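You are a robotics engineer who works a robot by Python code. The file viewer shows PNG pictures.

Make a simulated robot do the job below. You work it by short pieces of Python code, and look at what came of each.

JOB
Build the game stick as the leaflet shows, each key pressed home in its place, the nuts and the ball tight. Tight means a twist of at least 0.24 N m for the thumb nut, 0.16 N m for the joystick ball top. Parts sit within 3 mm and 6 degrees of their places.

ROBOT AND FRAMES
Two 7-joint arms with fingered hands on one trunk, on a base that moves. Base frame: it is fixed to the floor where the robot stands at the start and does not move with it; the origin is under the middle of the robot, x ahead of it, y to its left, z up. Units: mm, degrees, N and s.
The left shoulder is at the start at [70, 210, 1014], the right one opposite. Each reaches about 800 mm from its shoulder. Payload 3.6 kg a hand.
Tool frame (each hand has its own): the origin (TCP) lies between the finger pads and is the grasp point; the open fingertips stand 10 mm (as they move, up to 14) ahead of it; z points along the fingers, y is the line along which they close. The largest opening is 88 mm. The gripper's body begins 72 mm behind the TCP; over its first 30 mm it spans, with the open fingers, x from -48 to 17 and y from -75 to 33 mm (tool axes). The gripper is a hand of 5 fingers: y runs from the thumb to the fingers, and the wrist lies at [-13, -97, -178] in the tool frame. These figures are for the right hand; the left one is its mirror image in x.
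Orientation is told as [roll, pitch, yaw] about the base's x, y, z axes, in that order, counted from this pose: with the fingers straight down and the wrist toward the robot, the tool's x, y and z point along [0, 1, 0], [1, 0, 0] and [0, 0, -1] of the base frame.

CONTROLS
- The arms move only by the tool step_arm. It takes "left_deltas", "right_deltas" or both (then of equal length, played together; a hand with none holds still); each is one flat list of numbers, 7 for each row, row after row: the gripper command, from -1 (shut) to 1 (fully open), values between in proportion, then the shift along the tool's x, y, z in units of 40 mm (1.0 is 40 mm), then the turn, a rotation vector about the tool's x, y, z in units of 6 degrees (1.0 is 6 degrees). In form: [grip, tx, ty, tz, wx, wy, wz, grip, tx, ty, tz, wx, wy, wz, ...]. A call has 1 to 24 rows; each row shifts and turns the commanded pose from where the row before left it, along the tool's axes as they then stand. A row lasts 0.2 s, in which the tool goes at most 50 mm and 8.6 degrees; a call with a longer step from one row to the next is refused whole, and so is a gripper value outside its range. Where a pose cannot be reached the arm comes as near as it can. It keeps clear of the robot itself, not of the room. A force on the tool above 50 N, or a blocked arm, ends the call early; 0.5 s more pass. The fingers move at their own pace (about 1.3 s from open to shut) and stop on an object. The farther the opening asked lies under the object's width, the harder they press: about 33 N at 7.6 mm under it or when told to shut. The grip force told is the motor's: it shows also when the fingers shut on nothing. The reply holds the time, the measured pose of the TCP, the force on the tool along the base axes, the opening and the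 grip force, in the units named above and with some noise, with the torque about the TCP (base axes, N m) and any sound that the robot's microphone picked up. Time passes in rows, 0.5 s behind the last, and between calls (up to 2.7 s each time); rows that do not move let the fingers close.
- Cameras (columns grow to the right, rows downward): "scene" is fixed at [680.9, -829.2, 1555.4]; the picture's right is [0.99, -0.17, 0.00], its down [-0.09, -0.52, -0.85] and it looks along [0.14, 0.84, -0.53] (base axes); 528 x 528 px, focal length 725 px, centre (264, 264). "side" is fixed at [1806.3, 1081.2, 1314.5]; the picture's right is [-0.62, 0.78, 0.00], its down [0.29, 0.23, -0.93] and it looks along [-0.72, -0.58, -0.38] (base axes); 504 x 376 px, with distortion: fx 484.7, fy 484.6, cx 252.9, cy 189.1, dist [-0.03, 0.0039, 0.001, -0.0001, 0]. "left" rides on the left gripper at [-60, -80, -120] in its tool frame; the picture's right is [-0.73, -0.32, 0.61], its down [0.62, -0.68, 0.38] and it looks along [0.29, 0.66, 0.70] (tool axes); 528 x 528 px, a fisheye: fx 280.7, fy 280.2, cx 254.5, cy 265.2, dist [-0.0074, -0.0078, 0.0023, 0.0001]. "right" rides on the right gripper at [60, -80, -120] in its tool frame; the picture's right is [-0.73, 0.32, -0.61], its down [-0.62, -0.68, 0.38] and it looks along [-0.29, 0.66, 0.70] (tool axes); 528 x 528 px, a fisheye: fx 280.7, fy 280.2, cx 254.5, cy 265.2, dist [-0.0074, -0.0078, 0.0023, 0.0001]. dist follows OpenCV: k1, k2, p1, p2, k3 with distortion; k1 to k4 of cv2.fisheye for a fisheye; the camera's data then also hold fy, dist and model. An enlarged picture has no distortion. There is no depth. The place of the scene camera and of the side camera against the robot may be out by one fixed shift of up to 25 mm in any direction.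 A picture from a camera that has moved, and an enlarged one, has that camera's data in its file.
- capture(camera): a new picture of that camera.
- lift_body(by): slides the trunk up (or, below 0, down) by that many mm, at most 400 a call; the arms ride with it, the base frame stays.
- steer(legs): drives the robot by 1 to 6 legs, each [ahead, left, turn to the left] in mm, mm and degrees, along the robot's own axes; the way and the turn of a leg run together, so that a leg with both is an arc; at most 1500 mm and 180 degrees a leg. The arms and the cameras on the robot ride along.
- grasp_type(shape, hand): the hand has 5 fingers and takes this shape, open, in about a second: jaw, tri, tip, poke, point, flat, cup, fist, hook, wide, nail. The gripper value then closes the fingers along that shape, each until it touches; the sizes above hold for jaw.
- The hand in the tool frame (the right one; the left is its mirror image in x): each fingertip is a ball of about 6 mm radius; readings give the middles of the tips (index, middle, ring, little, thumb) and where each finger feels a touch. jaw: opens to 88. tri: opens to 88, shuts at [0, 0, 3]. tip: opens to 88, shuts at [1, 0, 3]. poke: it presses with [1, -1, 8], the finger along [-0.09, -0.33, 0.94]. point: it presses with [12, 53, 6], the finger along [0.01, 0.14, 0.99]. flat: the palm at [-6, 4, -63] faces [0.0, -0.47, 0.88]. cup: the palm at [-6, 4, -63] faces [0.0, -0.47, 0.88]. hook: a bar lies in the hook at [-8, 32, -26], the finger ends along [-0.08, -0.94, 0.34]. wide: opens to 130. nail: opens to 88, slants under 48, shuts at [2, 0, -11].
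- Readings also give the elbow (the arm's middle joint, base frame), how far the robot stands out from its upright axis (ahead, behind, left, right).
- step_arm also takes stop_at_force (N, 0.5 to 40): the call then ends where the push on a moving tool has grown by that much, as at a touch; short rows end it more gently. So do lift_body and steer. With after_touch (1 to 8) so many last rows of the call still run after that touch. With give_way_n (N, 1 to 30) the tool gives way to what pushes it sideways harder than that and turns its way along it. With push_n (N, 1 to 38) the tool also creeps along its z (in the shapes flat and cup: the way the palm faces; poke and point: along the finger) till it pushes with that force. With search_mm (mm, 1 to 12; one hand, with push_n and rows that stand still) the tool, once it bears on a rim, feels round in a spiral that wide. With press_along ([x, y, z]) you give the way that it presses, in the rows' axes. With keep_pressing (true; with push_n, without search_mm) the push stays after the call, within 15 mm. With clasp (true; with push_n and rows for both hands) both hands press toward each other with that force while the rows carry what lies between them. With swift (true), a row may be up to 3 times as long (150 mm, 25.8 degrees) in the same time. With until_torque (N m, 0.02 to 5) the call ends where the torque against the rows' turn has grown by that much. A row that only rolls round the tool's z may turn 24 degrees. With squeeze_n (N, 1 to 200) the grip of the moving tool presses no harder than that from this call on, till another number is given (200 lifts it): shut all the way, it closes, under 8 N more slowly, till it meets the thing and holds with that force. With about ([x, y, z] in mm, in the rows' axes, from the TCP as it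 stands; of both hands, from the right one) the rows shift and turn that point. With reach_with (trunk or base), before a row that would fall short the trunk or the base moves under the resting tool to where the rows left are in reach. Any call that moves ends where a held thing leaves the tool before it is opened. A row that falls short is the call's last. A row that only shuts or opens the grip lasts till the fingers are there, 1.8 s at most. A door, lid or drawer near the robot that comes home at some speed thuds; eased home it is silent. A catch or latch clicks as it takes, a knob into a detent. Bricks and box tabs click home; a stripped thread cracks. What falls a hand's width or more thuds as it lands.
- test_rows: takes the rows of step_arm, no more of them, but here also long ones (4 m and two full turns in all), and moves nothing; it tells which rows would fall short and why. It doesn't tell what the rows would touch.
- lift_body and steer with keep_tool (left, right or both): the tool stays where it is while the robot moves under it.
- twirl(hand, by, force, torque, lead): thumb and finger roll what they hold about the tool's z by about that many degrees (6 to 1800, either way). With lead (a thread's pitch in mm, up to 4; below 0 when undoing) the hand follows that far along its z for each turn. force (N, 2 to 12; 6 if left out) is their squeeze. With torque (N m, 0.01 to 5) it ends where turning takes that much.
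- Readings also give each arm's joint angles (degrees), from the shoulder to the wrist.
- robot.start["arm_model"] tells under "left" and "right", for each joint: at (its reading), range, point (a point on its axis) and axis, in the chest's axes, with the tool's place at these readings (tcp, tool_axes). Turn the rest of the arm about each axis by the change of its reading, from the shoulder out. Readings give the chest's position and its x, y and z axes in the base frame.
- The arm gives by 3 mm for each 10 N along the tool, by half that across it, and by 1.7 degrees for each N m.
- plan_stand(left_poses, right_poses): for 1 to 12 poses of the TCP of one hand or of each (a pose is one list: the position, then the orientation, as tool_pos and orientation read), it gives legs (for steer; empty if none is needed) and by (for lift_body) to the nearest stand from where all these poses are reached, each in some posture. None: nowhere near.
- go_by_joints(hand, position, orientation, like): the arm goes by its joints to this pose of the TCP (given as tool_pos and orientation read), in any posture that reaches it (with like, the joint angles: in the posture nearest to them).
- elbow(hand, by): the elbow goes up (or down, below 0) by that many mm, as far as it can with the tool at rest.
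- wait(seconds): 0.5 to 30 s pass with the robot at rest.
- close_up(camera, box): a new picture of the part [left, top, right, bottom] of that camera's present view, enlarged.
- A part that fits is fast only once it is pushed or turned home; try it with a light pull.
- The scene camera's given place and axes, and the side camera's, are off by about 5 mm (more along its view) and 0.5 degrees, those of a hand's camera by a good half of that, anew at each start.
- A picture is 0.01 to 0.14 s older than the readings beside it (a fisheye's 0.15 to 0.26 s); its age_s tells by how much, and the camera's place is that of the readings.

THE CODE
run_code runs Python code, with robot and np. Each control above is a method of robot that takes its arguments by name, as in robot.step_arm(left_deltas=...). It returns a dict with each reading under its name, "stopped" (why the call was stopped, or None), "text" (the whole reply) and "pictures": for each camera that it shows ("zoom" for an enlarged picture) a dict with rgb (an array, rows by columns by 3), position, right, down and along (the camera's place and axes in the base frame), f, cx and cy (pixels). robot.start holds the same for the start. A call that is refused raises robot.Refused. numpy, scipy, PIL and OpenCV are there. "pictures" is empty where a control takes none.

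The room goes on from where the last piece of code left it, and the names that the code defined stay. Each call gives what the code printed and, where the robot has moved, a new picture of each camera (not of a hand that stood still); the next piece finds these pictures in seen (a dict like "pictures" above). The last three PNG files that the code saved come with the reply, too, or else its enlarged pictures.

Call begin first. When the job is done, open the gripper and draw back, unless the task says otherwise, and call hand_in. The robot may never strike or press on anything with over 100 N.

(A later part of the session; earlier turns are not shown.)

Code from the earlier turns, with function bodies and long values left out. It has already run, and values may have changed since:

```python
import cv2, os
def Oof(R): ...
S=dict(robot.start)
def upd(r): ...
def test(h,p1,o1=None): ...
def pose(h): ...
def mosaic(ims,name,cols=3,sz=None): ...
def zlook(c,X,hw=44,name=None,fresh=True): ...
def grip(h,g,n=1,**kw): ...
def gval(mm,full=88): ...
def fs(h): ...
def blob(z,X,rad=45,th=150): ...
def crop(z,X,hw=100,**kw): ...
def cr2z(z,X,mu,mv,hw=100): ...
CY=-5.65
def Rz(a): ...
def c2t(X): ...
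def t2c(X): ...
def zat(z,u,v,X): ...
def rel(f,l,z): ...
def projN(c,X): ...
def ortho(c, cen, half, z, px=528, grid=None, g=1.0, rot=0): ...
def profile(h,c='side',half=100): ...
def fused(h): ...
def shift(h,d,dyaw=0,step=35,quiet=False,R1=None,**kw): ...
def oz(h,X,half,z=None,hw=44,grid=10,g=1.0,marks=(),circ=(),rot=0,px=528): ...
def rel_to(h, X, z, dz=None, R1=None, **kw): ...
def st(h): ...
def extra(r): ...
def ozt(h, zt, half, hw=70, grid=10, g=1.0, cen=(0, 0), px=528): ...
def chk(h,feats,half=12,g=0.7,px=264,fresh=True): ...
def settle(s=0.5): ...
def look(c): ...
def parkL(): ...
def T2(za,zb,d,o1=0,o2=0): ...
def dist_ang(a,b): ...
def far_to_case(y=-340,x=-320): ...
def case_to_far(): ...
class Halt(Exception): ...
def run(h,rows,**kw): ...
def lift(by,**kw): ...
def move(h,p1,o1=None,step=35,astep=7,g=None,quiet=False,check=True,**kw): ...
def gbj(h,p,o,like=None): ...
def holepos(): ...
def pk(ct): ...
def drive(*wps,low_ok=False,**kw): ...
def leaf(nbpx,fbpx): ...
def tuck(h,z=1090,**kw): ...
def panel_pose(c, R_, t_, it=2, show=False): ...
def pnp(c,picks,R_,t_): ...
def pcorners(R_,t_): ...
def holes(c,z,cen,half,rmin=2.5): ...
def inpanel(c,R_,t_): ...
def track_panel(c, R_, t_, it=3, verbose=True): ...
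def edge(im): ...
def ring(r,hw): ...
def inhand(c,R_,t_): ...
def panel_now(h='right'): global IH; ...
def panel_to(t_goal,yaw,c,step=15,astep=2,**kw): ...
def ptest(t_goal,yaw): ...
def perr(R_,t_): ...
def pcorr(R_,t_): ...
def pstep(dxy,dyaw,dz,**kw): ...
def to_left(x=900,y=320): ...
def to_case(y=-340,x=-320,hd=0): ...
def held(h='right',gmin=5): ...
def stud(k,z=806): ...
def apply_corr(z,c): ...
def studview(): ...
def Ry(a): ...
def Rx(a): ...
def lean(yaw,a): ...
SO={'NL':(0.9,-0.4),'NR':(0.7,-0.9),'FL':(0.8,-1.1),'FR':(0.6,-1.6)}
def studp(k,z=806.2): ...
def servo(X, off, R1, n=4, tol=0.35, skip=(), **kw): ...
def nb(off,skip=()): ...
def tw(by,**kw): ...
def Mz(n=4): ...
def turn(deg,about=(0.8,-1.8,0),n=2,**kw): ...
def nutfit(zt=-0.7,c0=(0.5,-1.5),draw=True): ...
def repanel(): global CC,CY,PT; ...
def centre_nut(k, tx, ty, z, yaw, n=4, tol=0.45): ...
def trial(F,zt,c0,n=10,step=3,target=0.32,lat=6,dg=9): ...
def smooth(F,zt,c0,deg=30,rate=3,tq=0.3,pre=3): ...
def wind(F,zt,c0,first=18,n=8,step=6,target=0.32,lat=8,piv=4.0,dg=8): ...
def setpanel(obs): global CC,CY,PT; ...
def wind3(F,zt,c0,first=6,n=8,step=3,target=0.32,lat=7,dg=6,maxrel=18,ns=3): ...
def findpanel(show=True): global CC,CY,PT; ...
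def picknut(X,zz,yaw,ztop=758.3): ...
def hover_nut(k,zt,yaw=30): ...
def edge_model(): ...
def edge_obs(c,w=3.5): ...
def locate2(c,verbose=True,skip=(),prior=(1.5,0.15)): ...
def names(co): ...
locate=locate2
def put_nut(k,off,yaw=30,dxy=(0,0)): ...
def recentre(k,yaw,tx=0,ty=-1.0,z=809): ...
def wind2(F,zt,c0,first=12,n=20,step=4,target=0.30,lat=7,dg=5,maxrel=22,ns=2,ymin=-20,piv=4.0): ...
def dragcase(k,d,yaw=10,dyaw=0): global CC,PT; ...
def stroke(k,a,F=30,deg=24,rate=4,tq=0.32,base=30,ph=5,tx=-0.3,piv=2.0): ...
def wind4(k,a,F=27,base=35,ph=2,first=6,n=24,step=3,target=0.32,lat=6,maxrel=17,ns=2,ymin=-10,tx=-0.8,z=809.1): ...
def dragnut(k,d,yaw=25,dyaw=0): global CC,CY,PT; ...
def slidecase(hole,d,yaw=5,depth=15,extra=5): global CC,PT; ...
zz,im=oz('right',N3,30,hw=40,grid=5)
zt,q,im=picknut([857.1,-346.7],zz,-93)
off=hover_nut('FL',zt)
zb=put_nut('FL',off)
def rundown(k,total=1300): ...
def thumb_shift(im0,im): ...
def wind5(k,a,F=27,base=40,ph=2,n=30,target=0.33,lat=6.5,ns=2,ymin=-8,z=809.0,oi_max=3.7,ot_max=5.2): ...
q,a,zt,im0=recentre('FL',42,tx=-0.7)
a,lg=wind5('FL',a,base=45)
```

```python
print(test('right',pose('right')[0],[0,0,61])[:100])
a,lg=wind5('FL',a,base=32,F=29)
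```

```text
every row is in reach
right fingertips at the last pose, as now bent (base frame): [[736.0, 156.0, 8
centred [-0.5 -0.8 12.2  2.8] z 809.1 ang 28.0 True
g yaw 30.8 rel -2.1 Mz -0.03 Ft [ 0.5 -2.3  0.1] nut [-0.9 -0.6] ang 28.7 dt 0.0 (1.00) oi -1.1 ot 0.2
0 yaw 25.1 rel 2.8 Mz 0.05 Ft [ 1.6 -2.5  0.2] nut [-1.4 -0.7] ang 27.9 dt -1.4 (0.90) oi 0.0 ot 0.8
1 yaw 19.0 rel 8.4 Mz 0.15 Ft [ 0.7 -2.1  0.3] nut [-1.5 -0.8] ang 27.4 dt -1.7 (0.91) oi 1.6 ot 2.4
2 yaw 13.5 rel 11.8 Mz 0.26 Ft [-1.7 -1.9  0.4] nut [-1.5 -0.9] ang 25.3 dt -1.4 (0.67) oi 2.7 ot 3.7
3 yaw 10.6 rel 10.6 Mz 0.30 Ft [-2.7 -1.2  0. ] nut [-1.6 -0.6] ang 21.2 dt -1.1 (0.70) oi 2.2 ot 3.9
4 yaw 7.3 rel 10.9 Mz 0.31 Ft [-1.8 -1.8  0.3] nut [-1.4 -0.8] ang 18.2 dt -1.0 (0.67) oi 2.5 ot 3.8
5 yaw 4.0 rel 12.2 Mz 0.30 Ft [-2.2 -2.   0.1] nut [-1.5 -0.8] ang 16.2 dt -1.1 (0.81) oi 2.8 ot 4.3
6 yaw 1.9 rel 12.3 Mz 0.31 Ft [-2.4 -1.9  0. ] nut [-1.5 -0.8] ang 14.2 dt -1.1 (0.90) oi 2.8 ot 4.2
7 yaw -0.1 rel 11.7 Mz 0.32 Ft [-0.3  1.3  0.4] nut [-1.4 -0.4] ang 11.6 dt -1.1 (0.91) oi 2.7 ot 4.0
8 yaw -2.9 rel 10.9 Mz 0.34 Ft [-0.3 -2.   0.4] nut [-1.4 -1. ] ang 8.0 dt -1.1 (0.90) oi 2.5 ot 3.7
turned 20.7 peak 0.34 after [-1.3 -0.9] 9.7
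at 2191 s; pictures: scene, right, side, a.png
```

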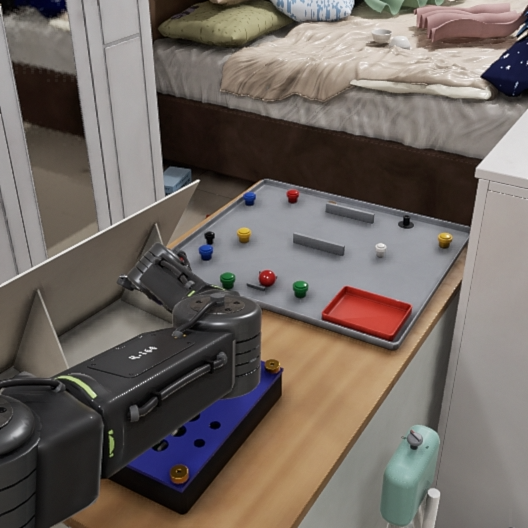

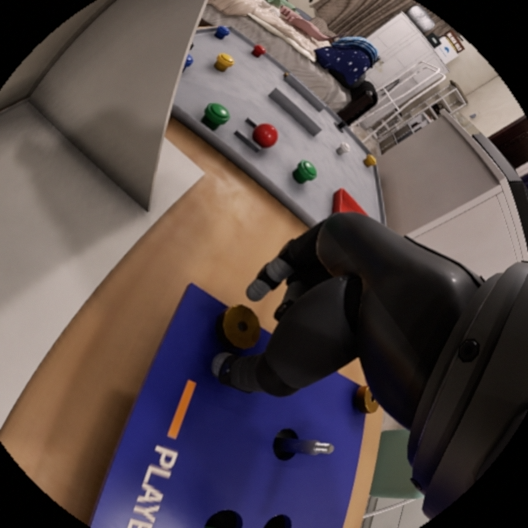

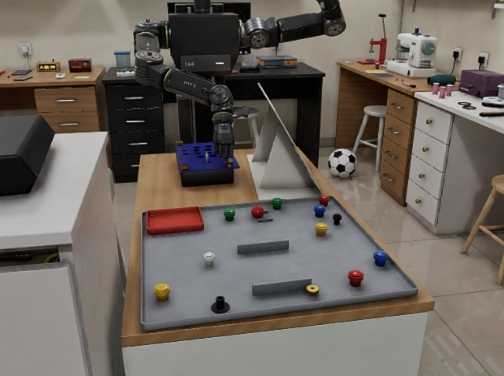

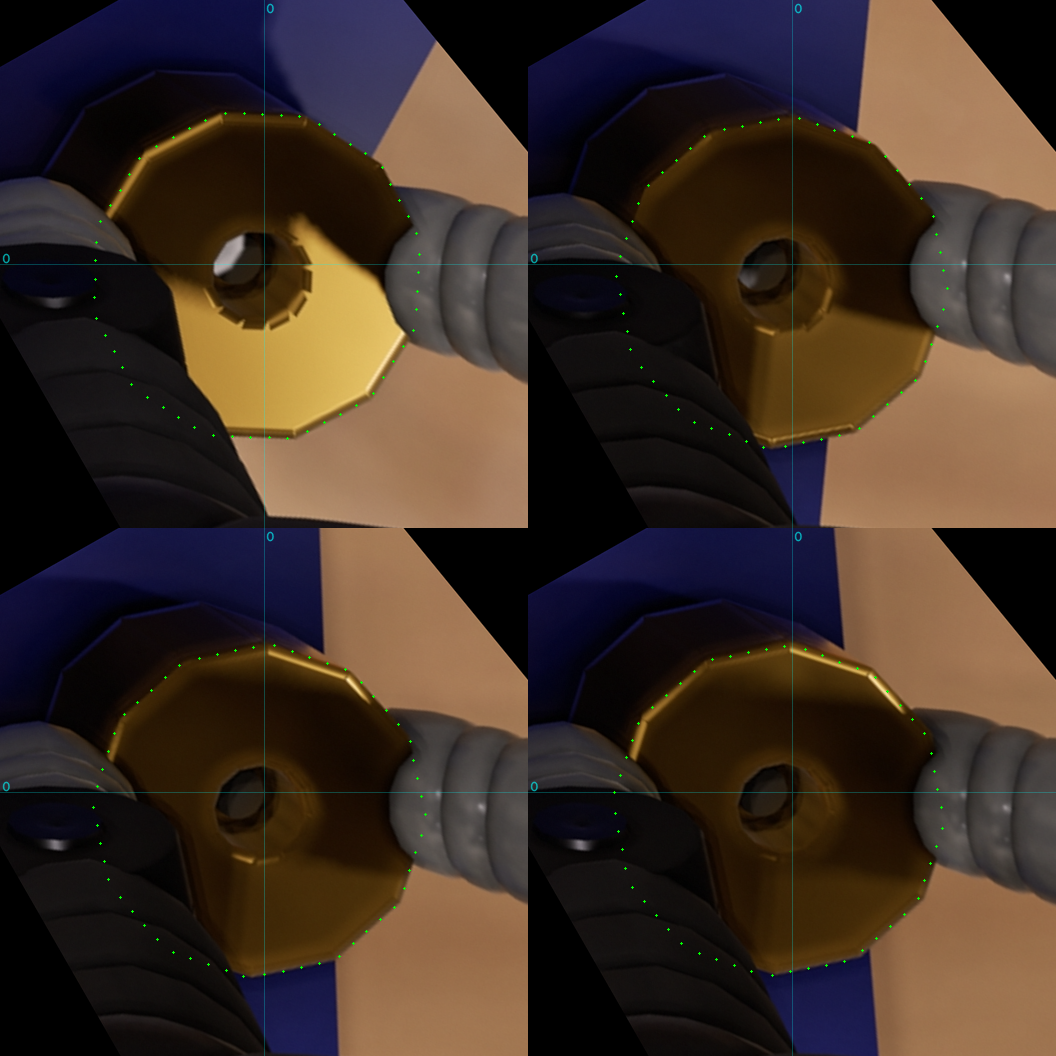

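```python
shift('right',[0,0,60],quiet=True,stop_at_force=4)
move('right',studp('FR',870),[0,0,35],quiet=True);move('right',studp('FR',820),[0,0,35],quiet=True)
q,a,zt,im0=recentre('FR',35,tx=-0.7);print((a-CY)%30)
a,lg=wind5('FR',a,base=35,F=30,target=0.32,ymin=-20)
```

```text
err [ -1.02   0.22 -12.6 ] ori [-0.1 -0.1 34.9]
err [ 1.02 -0.44  0.31] ori [-0.2 -0.1 34.9]
end [0.12 0.28 0.07]
centred [-1.1 -1.4 12.2  8.9] z 808.7 ang 25.9 True
23.770127722811235
centred [-0.6 -1.2 12.2  1.6] z 808.9 ang 26.1 True
g yaw 27.7 rel -1.7 Mz 0.00 Ft [ 0.1 -0.8 -0.1] nut [-0.6 -1.3] ang 26.0 dt 0.0 (1.00) oi -0.6 ot 0.1
0 yaw 22.2 rel 4.2 Mz 0.02 Ft [ 1.1 -3.5 -0.2] nut [-1.1 -1.6] ang 26.4 dt -1.4 (0.92) oi 0.7 ot 1.0
1 yaw 16.3 rel 9.7 Mz 0.14 Ft [-0.1 -1.5  0. ] nut [-1.4 -1.4] ang 26.0 dt -2.0 (0.93) oi 2.1 ot 2.4
2 yaw 11.3 rel 12.6 Mz 0.26 Ft [-1.3 -1.3  0. ] nut [-1.5 -1.3] ang 23.9 dt -2.0 (0.81) oi 2.9 ot 3.4
3 yaw 8.1 rel 13.7 Mz 0.30 Ft [-1.3 -0.6  0.2] nut [-1.4 -1.1] ang 21.8 dt -1.9 (0.81) oi 3.4 ot 3.7
4 yaw 6.1 rel 13.9 Mz 0.30 Ft [-1.4 -1.  -0.4] nut [-1.4 -1.1] ang 20.0 dt -2.0 (0.79) oi 3.4 ot 3.8
5 yaw 4.0 rel 14.1 Mz 0.29 Ft [-3.4 -2.5 -0. ] nut [-1.7 -1.3] ang 18.1 dt -2.0 (0.79) oi 3.2 ot 4.0
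6 yaw 2.0 rel 15.5 Mz 0.30 Ft [-3.8 -2.2  0. ] nut [-2.  -1.2] ang 17.5 dt -2.4 (0.75) oi 3.3 ot 4.4
7 yaw 0.5 rel 15.4 Mz 0.31 Ft [-2.9  0.3  0.1] nut [-1.9 -0.9] ang 15.9 dt -2.4 (0.86) oi 3.3 ot 4.3
8 yaw -0.9 rel 12.9 Mz 0.31 Ft [-1.8 -0.2 -1.6] nut [-1.7 -0.8] ang 12.0 dt -1.7 (0.91) oi 2.8 ot 4.0
9 yaw -3.5 rel 13.5 Mz 0.34 Ft [-2.7 -0.3 -0.3] nut [-1.8 -0.8] ang 10.0 dt -1.6 (0.91) oi 2.9 ot 4.4
turned 16.1 peak 0.34 after [-3.2 -1.3] 10.5
at 2238 s; pictures: scene, right, side, a.png
```

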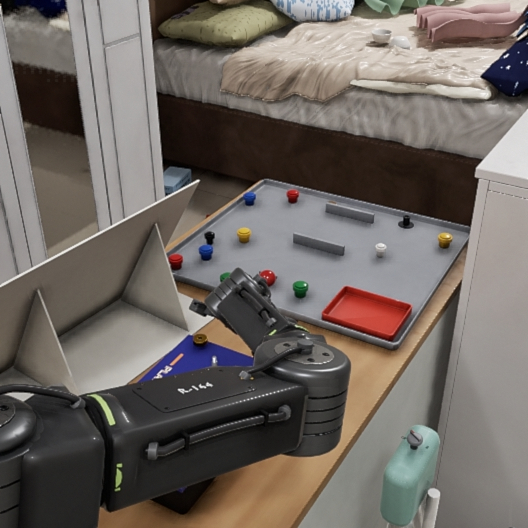

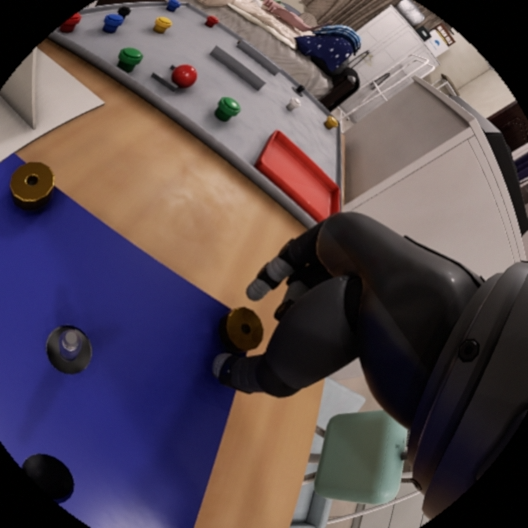

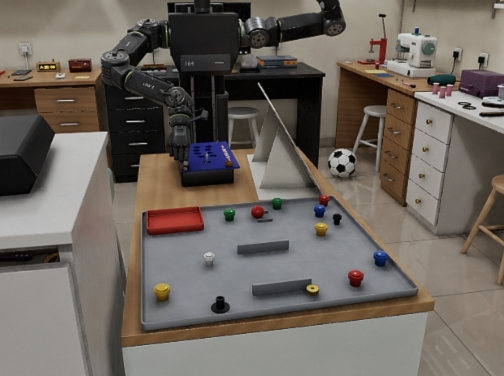

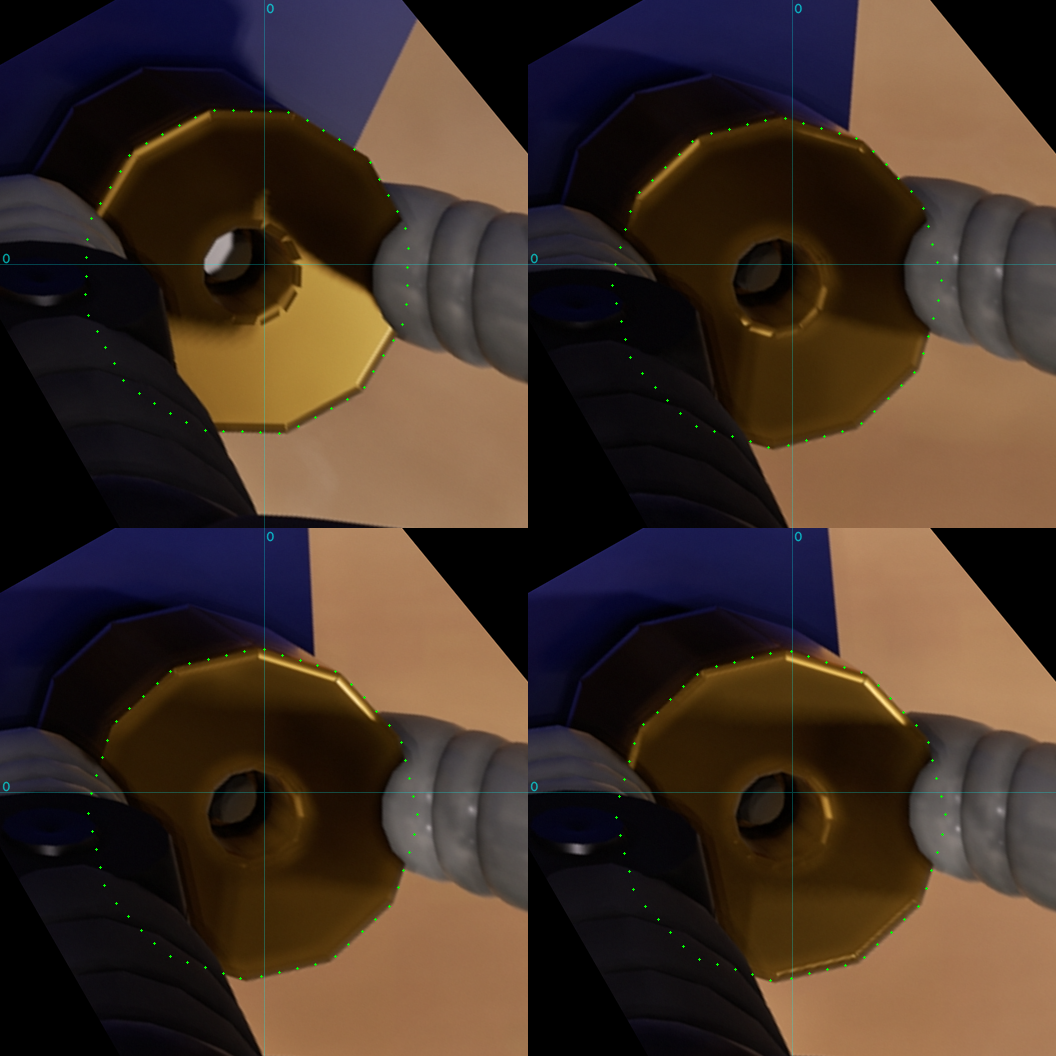

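```python
shift('right',[0,0,60],quiet=True,stop_at_force=4)
move('right',c2t([-30,-60,880]),[0,0,15],quiet=True);repanel()
move('right',studp('NR',860),[0,0,35],quiet=True);move('right',studp('NR',820),[0,0,35],quiet=True)
q,a,zt,im0=recentre('NR',35,tx=-0.7);print((a-CY)%30)
a,lg=wind5('NR',a,base=35,F=30,target=0.32,ymin=-20)
```

```text
panel moved [0.9 1.5] yaw -0.01 tilt [ 0.2 -0.1] z 795.4
err [  0.33   0.39 -10.23] ori [ 0.   0.1 35. ]
err [ 0.22  1.37 -0.3 ] ori [ 0.   0.1 34.9]
end [-0.16 -0.19 -0.29]
centred [-0.8 -1.2 11.8 26.3] z 809.3 ang 8.6 True
6.534523599805144
centred [-0.8 -0.9 12.  32.8] z 809.5 ang 8.1 True
g yaw 40.9 rel -2.8 Mz -0.01 Ft [ 0.1 -2.6  0.1] nut [-0.6 -0.6] ang 8.1 dt 0.0 (1.00) oi -1.0 ot -0.3
0 yaw 35.0 rel 3.1 Mz 0.02 Ft [-0.1 -4.  -0.2] nut [-1.2 -0.9] ang 8.1 dt -1.4 (0.86) oi 0.3 ot 0.8
1 yaw 28.9 rel 9.1 Mz 0.13 Ft [-0.2 -3.3  0.3] nut [-1.3 -1.1] ang 8.0 dt -2.0 (0.88) oi 2.0 ot 2.1
2 yaw 23.8 rel 13.5 Mz 0.28 Ft [-2.  -0.6 -0. ] nut [-1.9 -1. ] ang 7.3 dt -2.0 (0.90) oi 2.8 ot 4.1
3 yaw 21.2 rel 14.2 Mz 0.32 Ft [-1.1  0.1 -0.4] nut [-1.7 -0.8] ang 5.4 dt -2.0 (0.89) oi 3.2 ot 4.1
4 yaw 19.4 rel 14.3 Mz 0.33 Ft [-3.   0.3 -0.7] nut [-2.2 -0.4] ang 3.7 dt -2.1 (0.89) oi 2.7 ot 4.5
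turned 4.4 peak 0.33 after [-3.1 -0. ] 4.9
at 2269 s; pictures: scene, right, side, a.png
```

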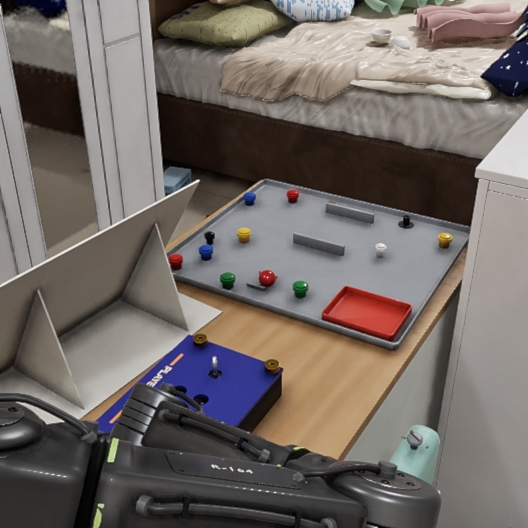

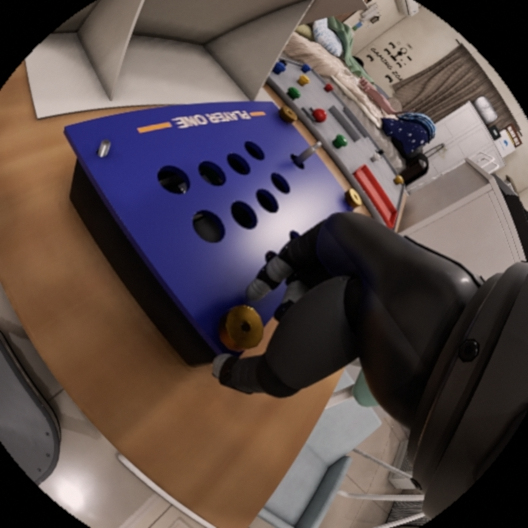

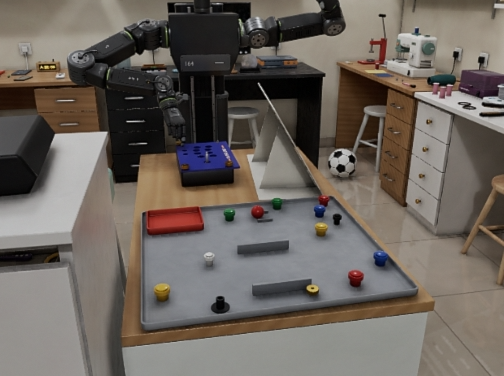

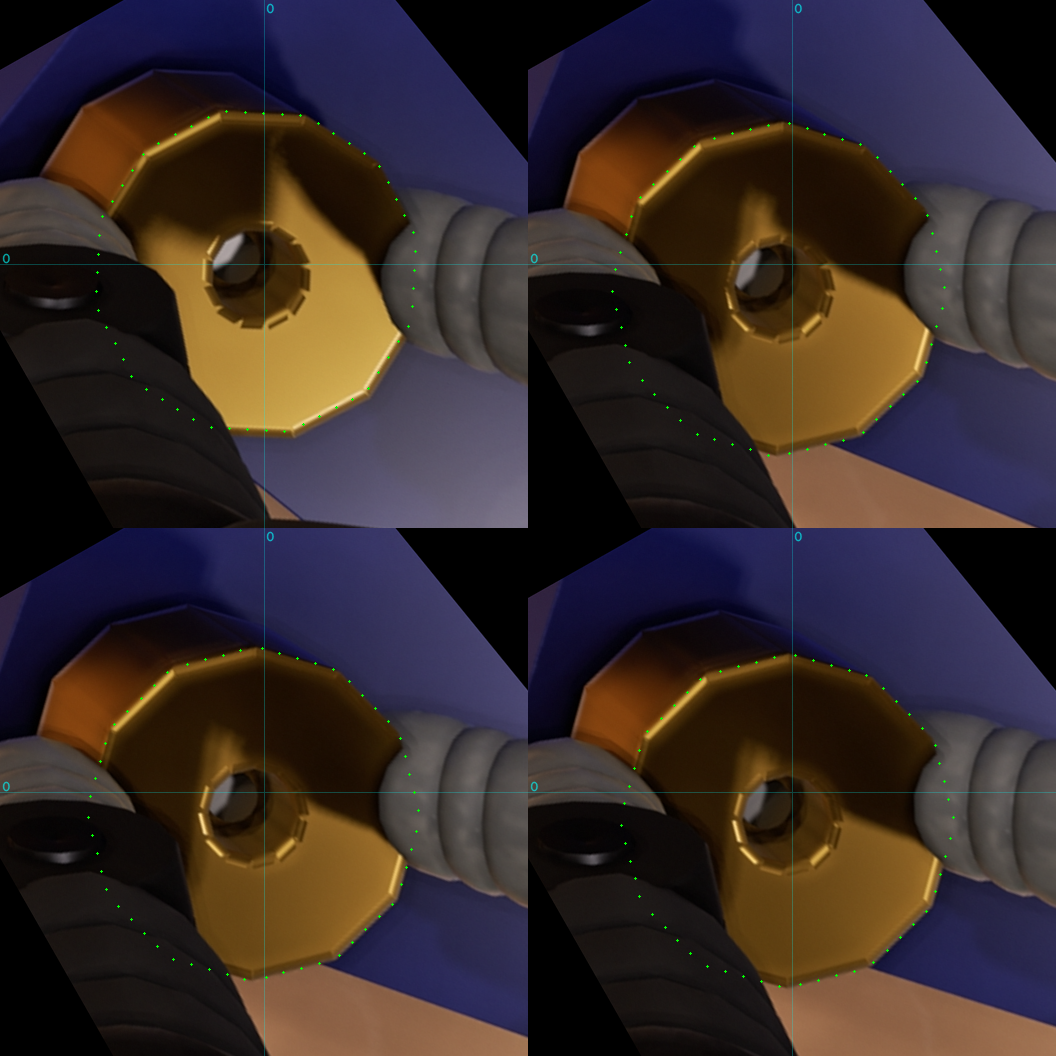

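```python
shift('right',[0,0,80],quiet=True,stop_at_force=4)
grip('right',gval(38),squeeze_n=6);tuck('right');print(S['right_joint angles'])
to_left(x=1100,y=320)
N4=np.array([980,-238,758.3])
move('right',[980,-238,815],[0,0,-90])
zz,im=oz('right',N4,40,hw=45,grid=5);print(zz['tool'][0],S['right_joint angles'])
mosaic([im,look('right')['rgb']],'a.png',2)
```

```text
Traceback (most recent call last):
  File "code197", line 2, in <module>
    grip('right',gval(38),squeeze_n=6);tuck('right');print(S['right_joint angles'])
                                       ~~~~^^^^^^^^^
  File "code94", line 7, in tuck
    if p[2]<z-60: move(h,[p[0],p[1],min(z,p[2]+120)],quiet=True,**kw)
                  ~~~~^^^^^^^^^^^^^^^^^^^^^^^^^^^^^^^^^^^^^^^^^^^^^^^
  File "code71", line 8, in move
    if not t.startswith('every row'): raise Halt(t.split('\n')[0])
                                      ^^^^^^^^^^^^^^^^^^^^^^^^^^^^
Halt: right hand would fall short: row 2 (row 2: joint 4 at its end (1 is at the shoulder); short by 31.0 mm and 0.0 degrees; another posture of the arm reaches the last pose; with reach_with the robot looks for a place from which the rows are in reach)
at 2273 s; pictures: scene, right, side
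```

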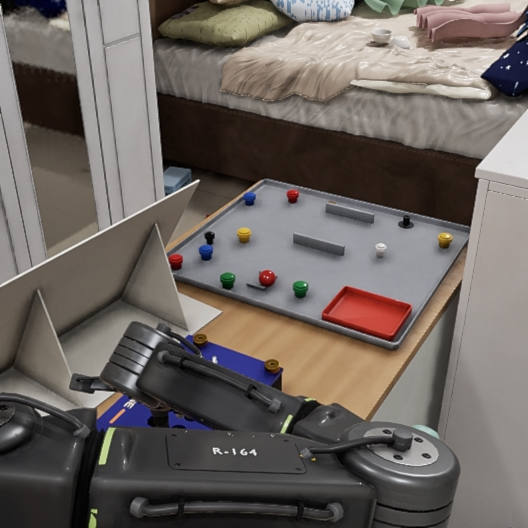

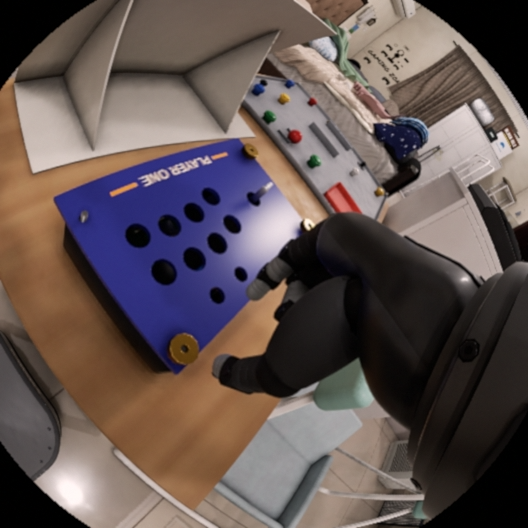

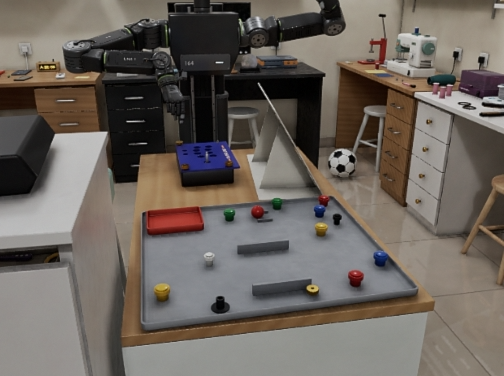

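```python
def leave_case():
    p,R=pose('right')
    if p[2]<870: move('right',[p[0],p[1],880],quiet=True,stop_at_force=5)
    move('right',[190,-450,920],[0,0,5],quiet=True);tuck('right');print(S['right_joint angles'])
leave_case()
to_left(x=1100,y=320)
N4=np.array([980,-238,758.3])
move('right',[980,-238,815],[0,0,-90])
zz,im=oz('right',N4,40,hw=45,grid=5);print(zz['tool'][0],S['right_joint angles'])
mosaic([im,look('right')['rgb']],'a.png',2)
```

```text
right pos [ 167.9 -515.3 1089.8] ori [ 0.3 -0.3  0.5] F [-0.5 -0.2  0. ] M [ 0.01 -0.02 -0.01] gap 38.3 gf 0.0 
[133.1, 56.8, -115.1, 125.8, 80.5, -71.4, 69.8]
base [929. 381.] heading -91.2 chest z 1149.3 stop None
base [1097.  318.] heading -89.7 chest z 1150.1 stop None
right pos [ 981.1 -239.3  816.1] ori [  0.2  -0.3 -89.7] F [0.2 0.1 0.3] M [0.   0.   0.02] gap 38.3 gf 0.1 
[ 980.96 -240.64  814.68] [93.5, 31.6, -124.3, 100.2, 41.4, -51.9, 95.9]
at 2298 s; pictures: scene, right, left, side, a.png
```

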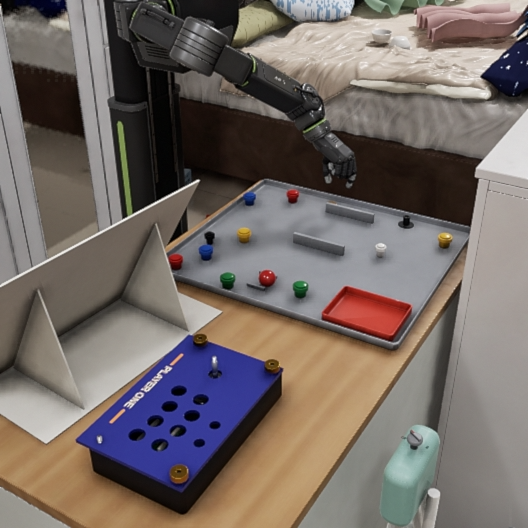

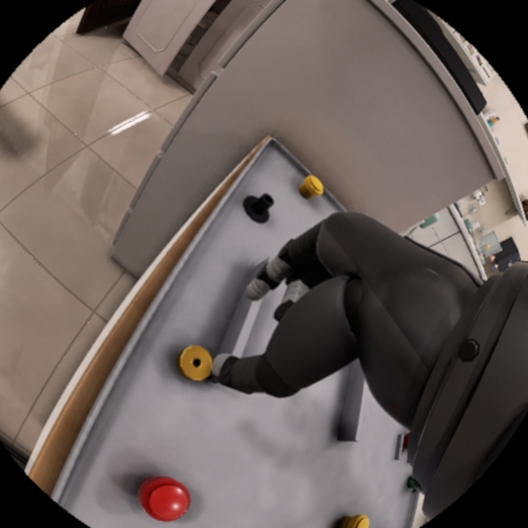

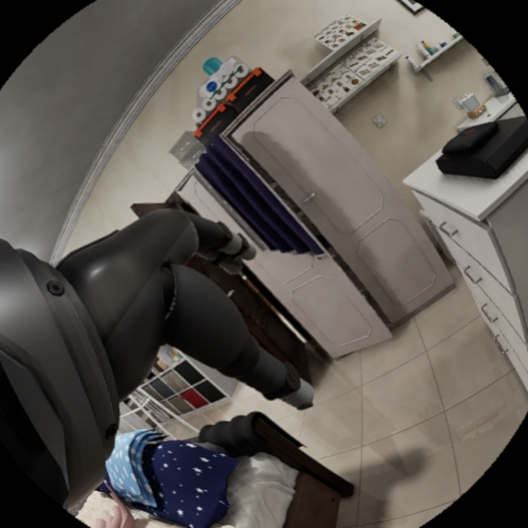

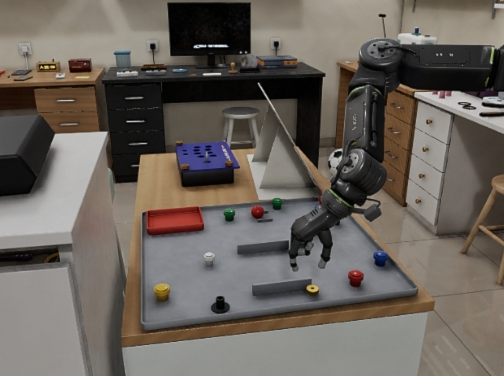

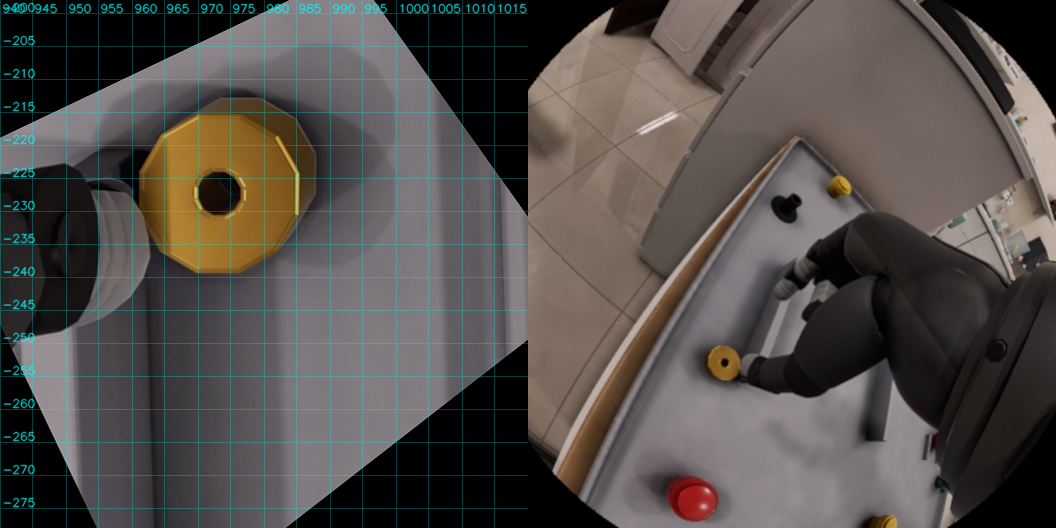

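```python
zt,q,im=picknut([973.2,-227.3],zz,-90)
assert S['right_touch'][0] and S['right_touch'][4] and abs(q[0])<2.0
shift('right',[0,0,80],quiet=True);tuck('right')
to_case(y=-300,x=-350);print(S['right_touch'])
move('right',c2t([-60,-20,960]),[0,0,20],quiet=True)
off=hover_nut('NL',zt,yaw=35)
```

```text
above [-0.2  2.4 12.2 -0.2] 0.2
above [ 0.1 -0.4 12.2 -0.1] 0.1
touch [ 971.9 -229.   755.9] True [[-1.1, 10.8, 3.0], None, None, None, [-0.7, -13.1, 1.5]]
right pos [ 970.6 -228.8  791.4] ori [  0.    0.  -90.3] F [-0.9 -0.9 -0.1] M [-0.01  0.01 -0.02] gap 18.4 gf 6.0 
[[0.9, 11.5, 3.6], None, None, None, [-0.3, -14.4, 3.2]]
zt -1.1 in hand [ 1.29 -1.14 12.03 -1.54]
right pos [ 908.6 -151.6 1091.4] ori [  0.1  -0.1 -89.8] F [ 0.1 -0.1  0.2] M [-0.01 -0.01 -0.01] gap 18.9 gf 5.9 
base [-426.  411.] heading -89.9 chest z 1154.5 stop None
base [-468. -296.] heading -0.7 chest z 1154.4 stop None
base [-348. -304.] heading -0.2 chest z 1155.0 stop None
[[-0.2, 10.3, 3.6], None, None, None, [0.1, -14.6, 2.4]]
off [ 1.25 -1.16 11.2 ] [[-0.2, 10.2, 2.9], None, None, None, [0.0, -13.3, 2.1]]
err [ 0.2  -1.18 -5.75] ori [ 0.3  0.  34.8]
err [ 0.55  0.03 -0.87] ori [ 0.4 -0.1 34.9]
[  80.8 -316.   806.2]
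at 2339 s; pictures: scene, right, left, side, a.png
```

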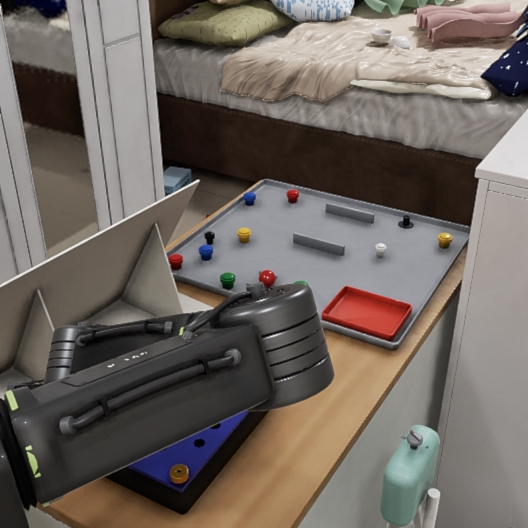

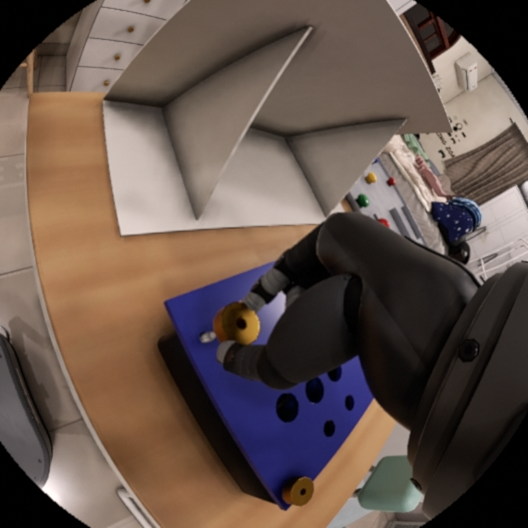

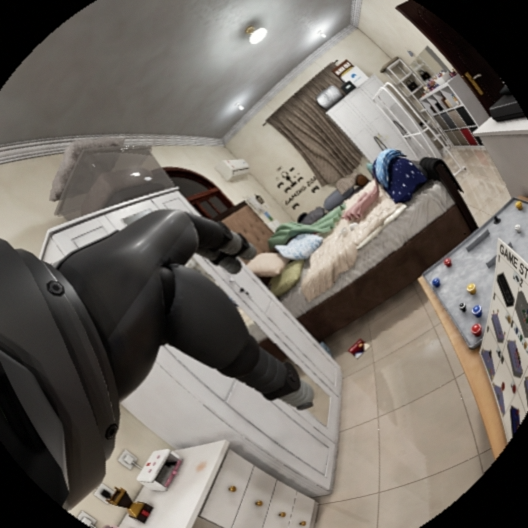

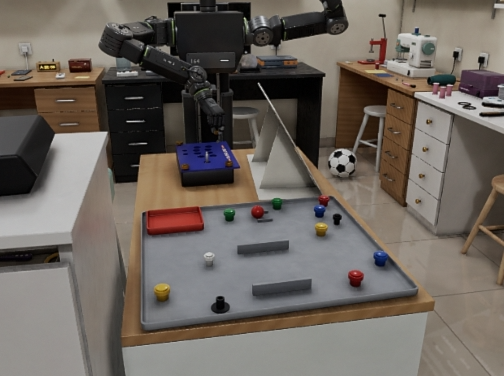

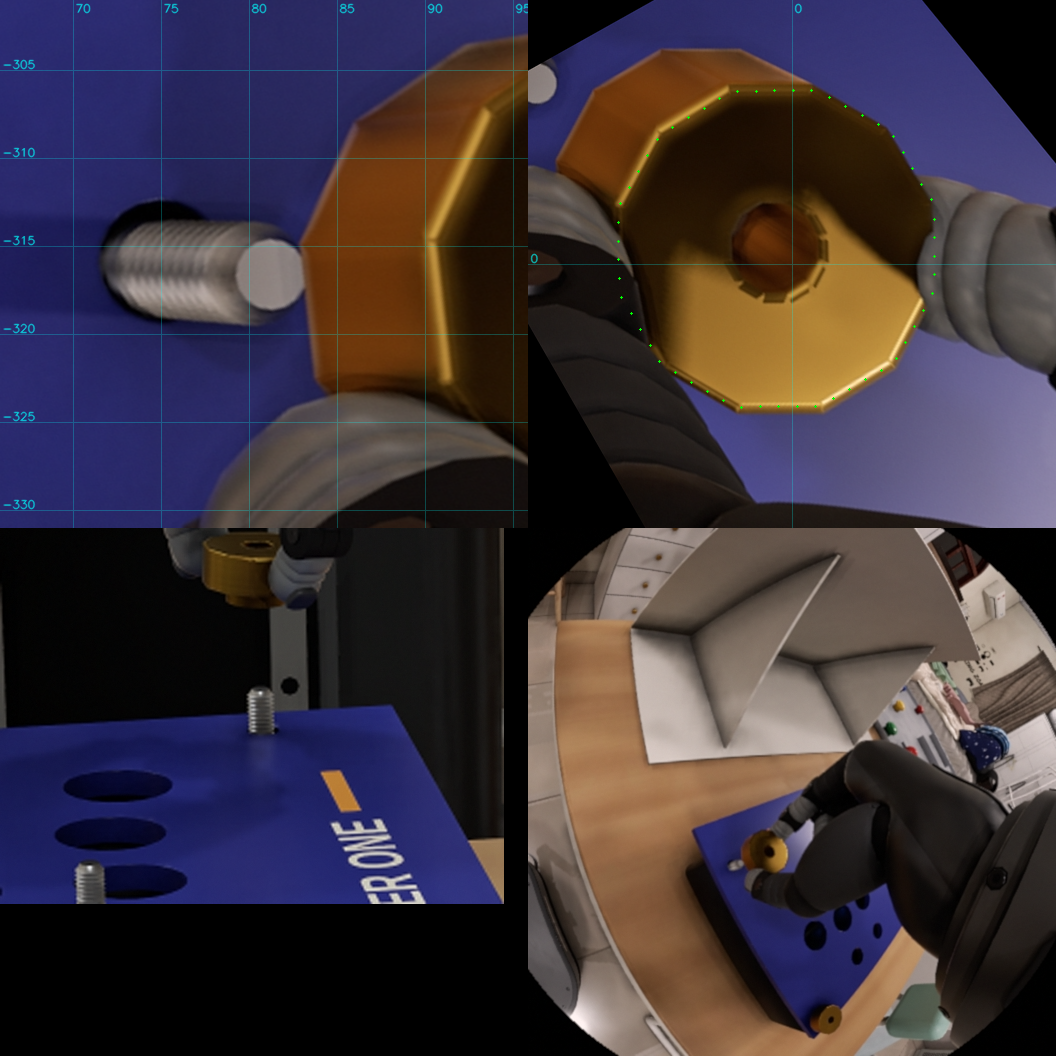

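```python
zb=put_nut('NL',off,yaw=35,dxy=(0.4,-0.5))
assert zb<802.5
a=rundown('NL',1280)
```

```text
err [  0.97  -0.47 -18.87] ori [ 0.4 -0.1 34.9]
err [-0.18 -0.47 -1.  ] ori [-0.2  0.1 34.8]
pt [  81.66 -316.19  799.48] F [ 0.19 -0.13  1.02] M [0.0, -0.04, 0.0] gap 18.0 [0.2, 9.7, 3.4] [0.1, -14.9, 2.6]
[ 0.9 -0.9 11.9 29.5] None
['fingers rolled: 700.0', 'strokes: 17'] None
right pos [  84.9 -315.2  809.7] ori [-0.1  0.1 34.8] F [ 0.1 -0.1 -0.4] M [ 0.04 -0.    0.01] gap 25.2 gf 0.0 
['fingers rolled: 580.0', 'strokes: 14'] None
right pos [  84.1 -320.   807.4] ori [ -0.2   0.  -23.9] F [-0.7 -0.1 -0.9] M [-0.01 -0.03 -0.01] gap 25.7 gf 0.0 
[  82.  -321.9  806.9]
[ 5.9 -3.6 12.2 29.4] 6.7
at 2418 s; pictures: scene, right, side, a.png, b.png
```

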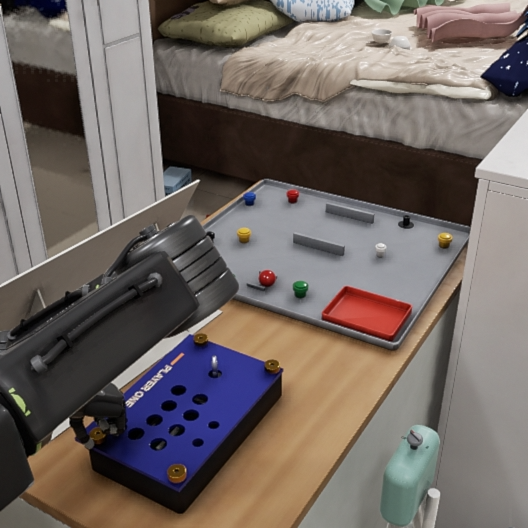

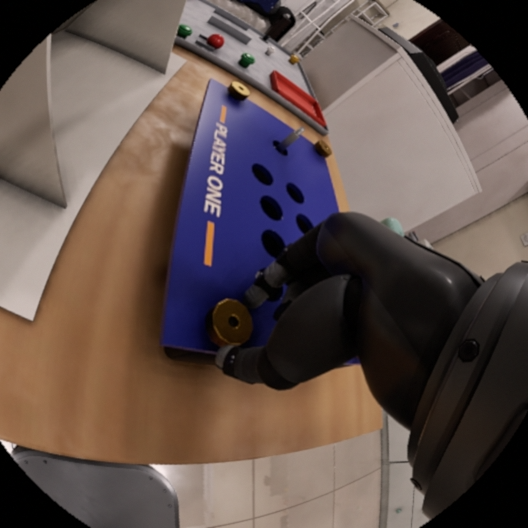

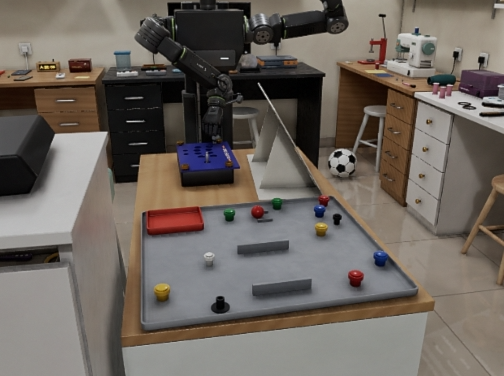

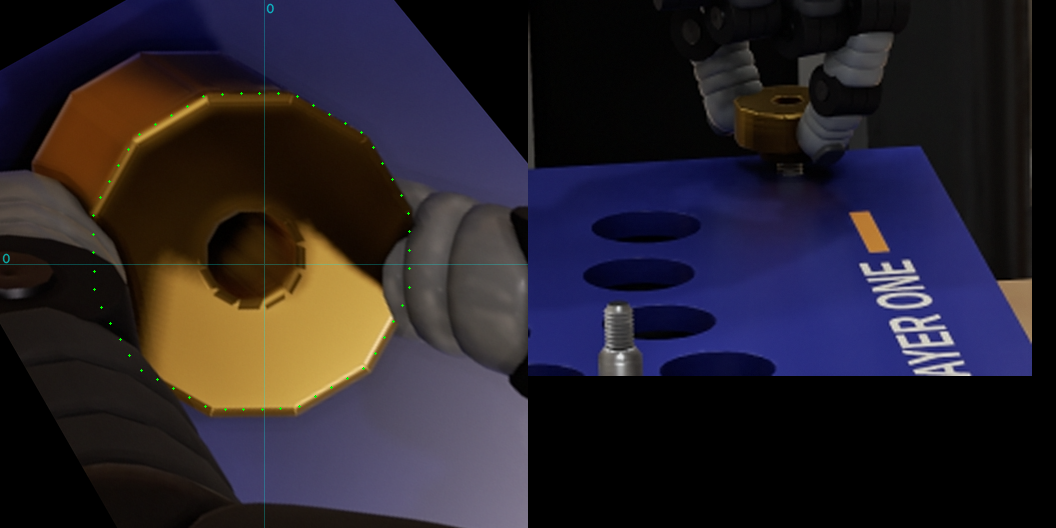

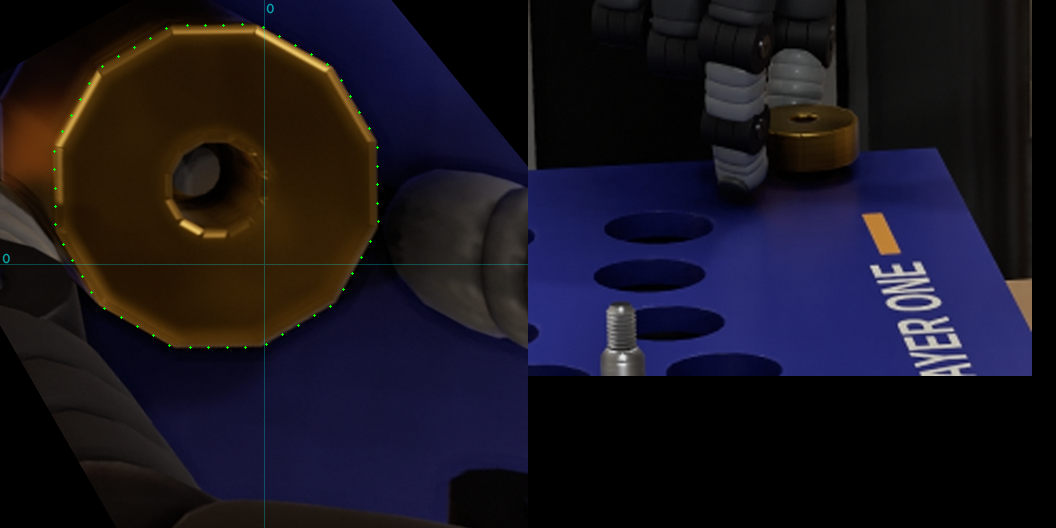

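```python
grip('right',gval(40));shift('right',[0,0,30],quiet=True,stop_at_force=5)
move('right',c2t([-60,-20,870]),[0,0,10],quiet=True);repanel()
move('right',studp('NL',850),[0,0,45],quiet=True);move('right',studp('NL',820),[0,0,45],quiet=True)
SO['NL']=(1.3,-0.9)
q,a,zt,im0=recentre('NL',45,tx=-0.7)
a,lg=wind5('NL',a,base=52,F=29,target=0.32,ymin=-10)
```

```text
panel moved [0.3 0.4] yaw -0.85 tilt [0.5 0.1] z 795.7
err [  2.11   1.38 -10.5 ] ori [-0.3  0.  45. ]
err [-0.46  0.32 -0.56] ori [ 0.2 -0.  44.9]
centred [-1.1 -1.7 11.9  9.1] z 809.0 ang 6.4 True
centred [-0.5 -1.5 11.9  1.6] z 809.2 ang 6.7 True
g yaw 38.2 rel -2.4 Mz -0.02 Ft [ 0.4 -1.8  0.4] nut [-0.6 -1. ] ang 5.8 dt 0.0 (1.00) oi -0.8 ot -0.1
0 yaw 32.6 rel 3.7 Mz 0.04 Ft [ 0.8 -1.5  0.2] nut [-0.9 -0.8] ang 6.3 dt -0.9 (0.94) oi 0.7 ot 1.1
1 yaw 26.3 rel 3.8 Mz 0.11 Ft [-0.3 -1.4  0.1] nut [-0.9 -1. ] ang 0.1 dt -0.3 (0.93) oi 0.8 ot 1.8
2 yaw 20.5 rel 4.4 Mz 0.14 Ft [-2.4 -0.2  0.3] nut [-1.4 -0.9] ang 24.9 dt -0.3 (0.91) oi 0.4 ot 2.5
3 yaw 14.8 rel 6.2 Mz 0.14 Ft [-1.9  0.   0.3] nut [-1.6 -0.9] ang 21.0 dt -0.8 (0.90) oi 0.8 ot 2.7
4 yaw 8.6 rel 5.3 Mz 0.19 Ft [-2.8 -0.   0.4] nut [-1.4 -0.9] ang 13.9 dt -0.1 (0.86) oi 0.8 ot 2.9
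5 yaw 2.8 rel 7.0 Mz 0.20 Ft [-1.5 -0.3  0.1] nut [-1.3 -0.8] ang 9.8 dt -0.2 (0.73) oi 1.5 ot 3.3
6 yaw -2.0 rel 6.4 Mz 0.21 Ft [-2.9 -2.1  0.1] nut [-1.4 -1. ] ang 4.4 dt 0.2 (0.73) oi 1.1 ot 3.6
7 yaw -7.3 rel 6.3 Mz 0.24 Ft [-3.1 -1.7  0.3] nut [-1.2 -0.9] ang 29.0 dt 0.4 (0.79) oi 1.3 ot 3.6
8 yaw -12.0 rel 6.9 Mz 0.23 Ft [ 0.1 -2.   0.3] nut [-0.7 -1.1] ang 24.9 dt 0.4 (0.83) oi 2.0 ot 3.2
turned 40.9 peak 0.24 after [-0.6 -1.6] 26.1
at 2463 s; pictures: scene, right, side, a.png
```

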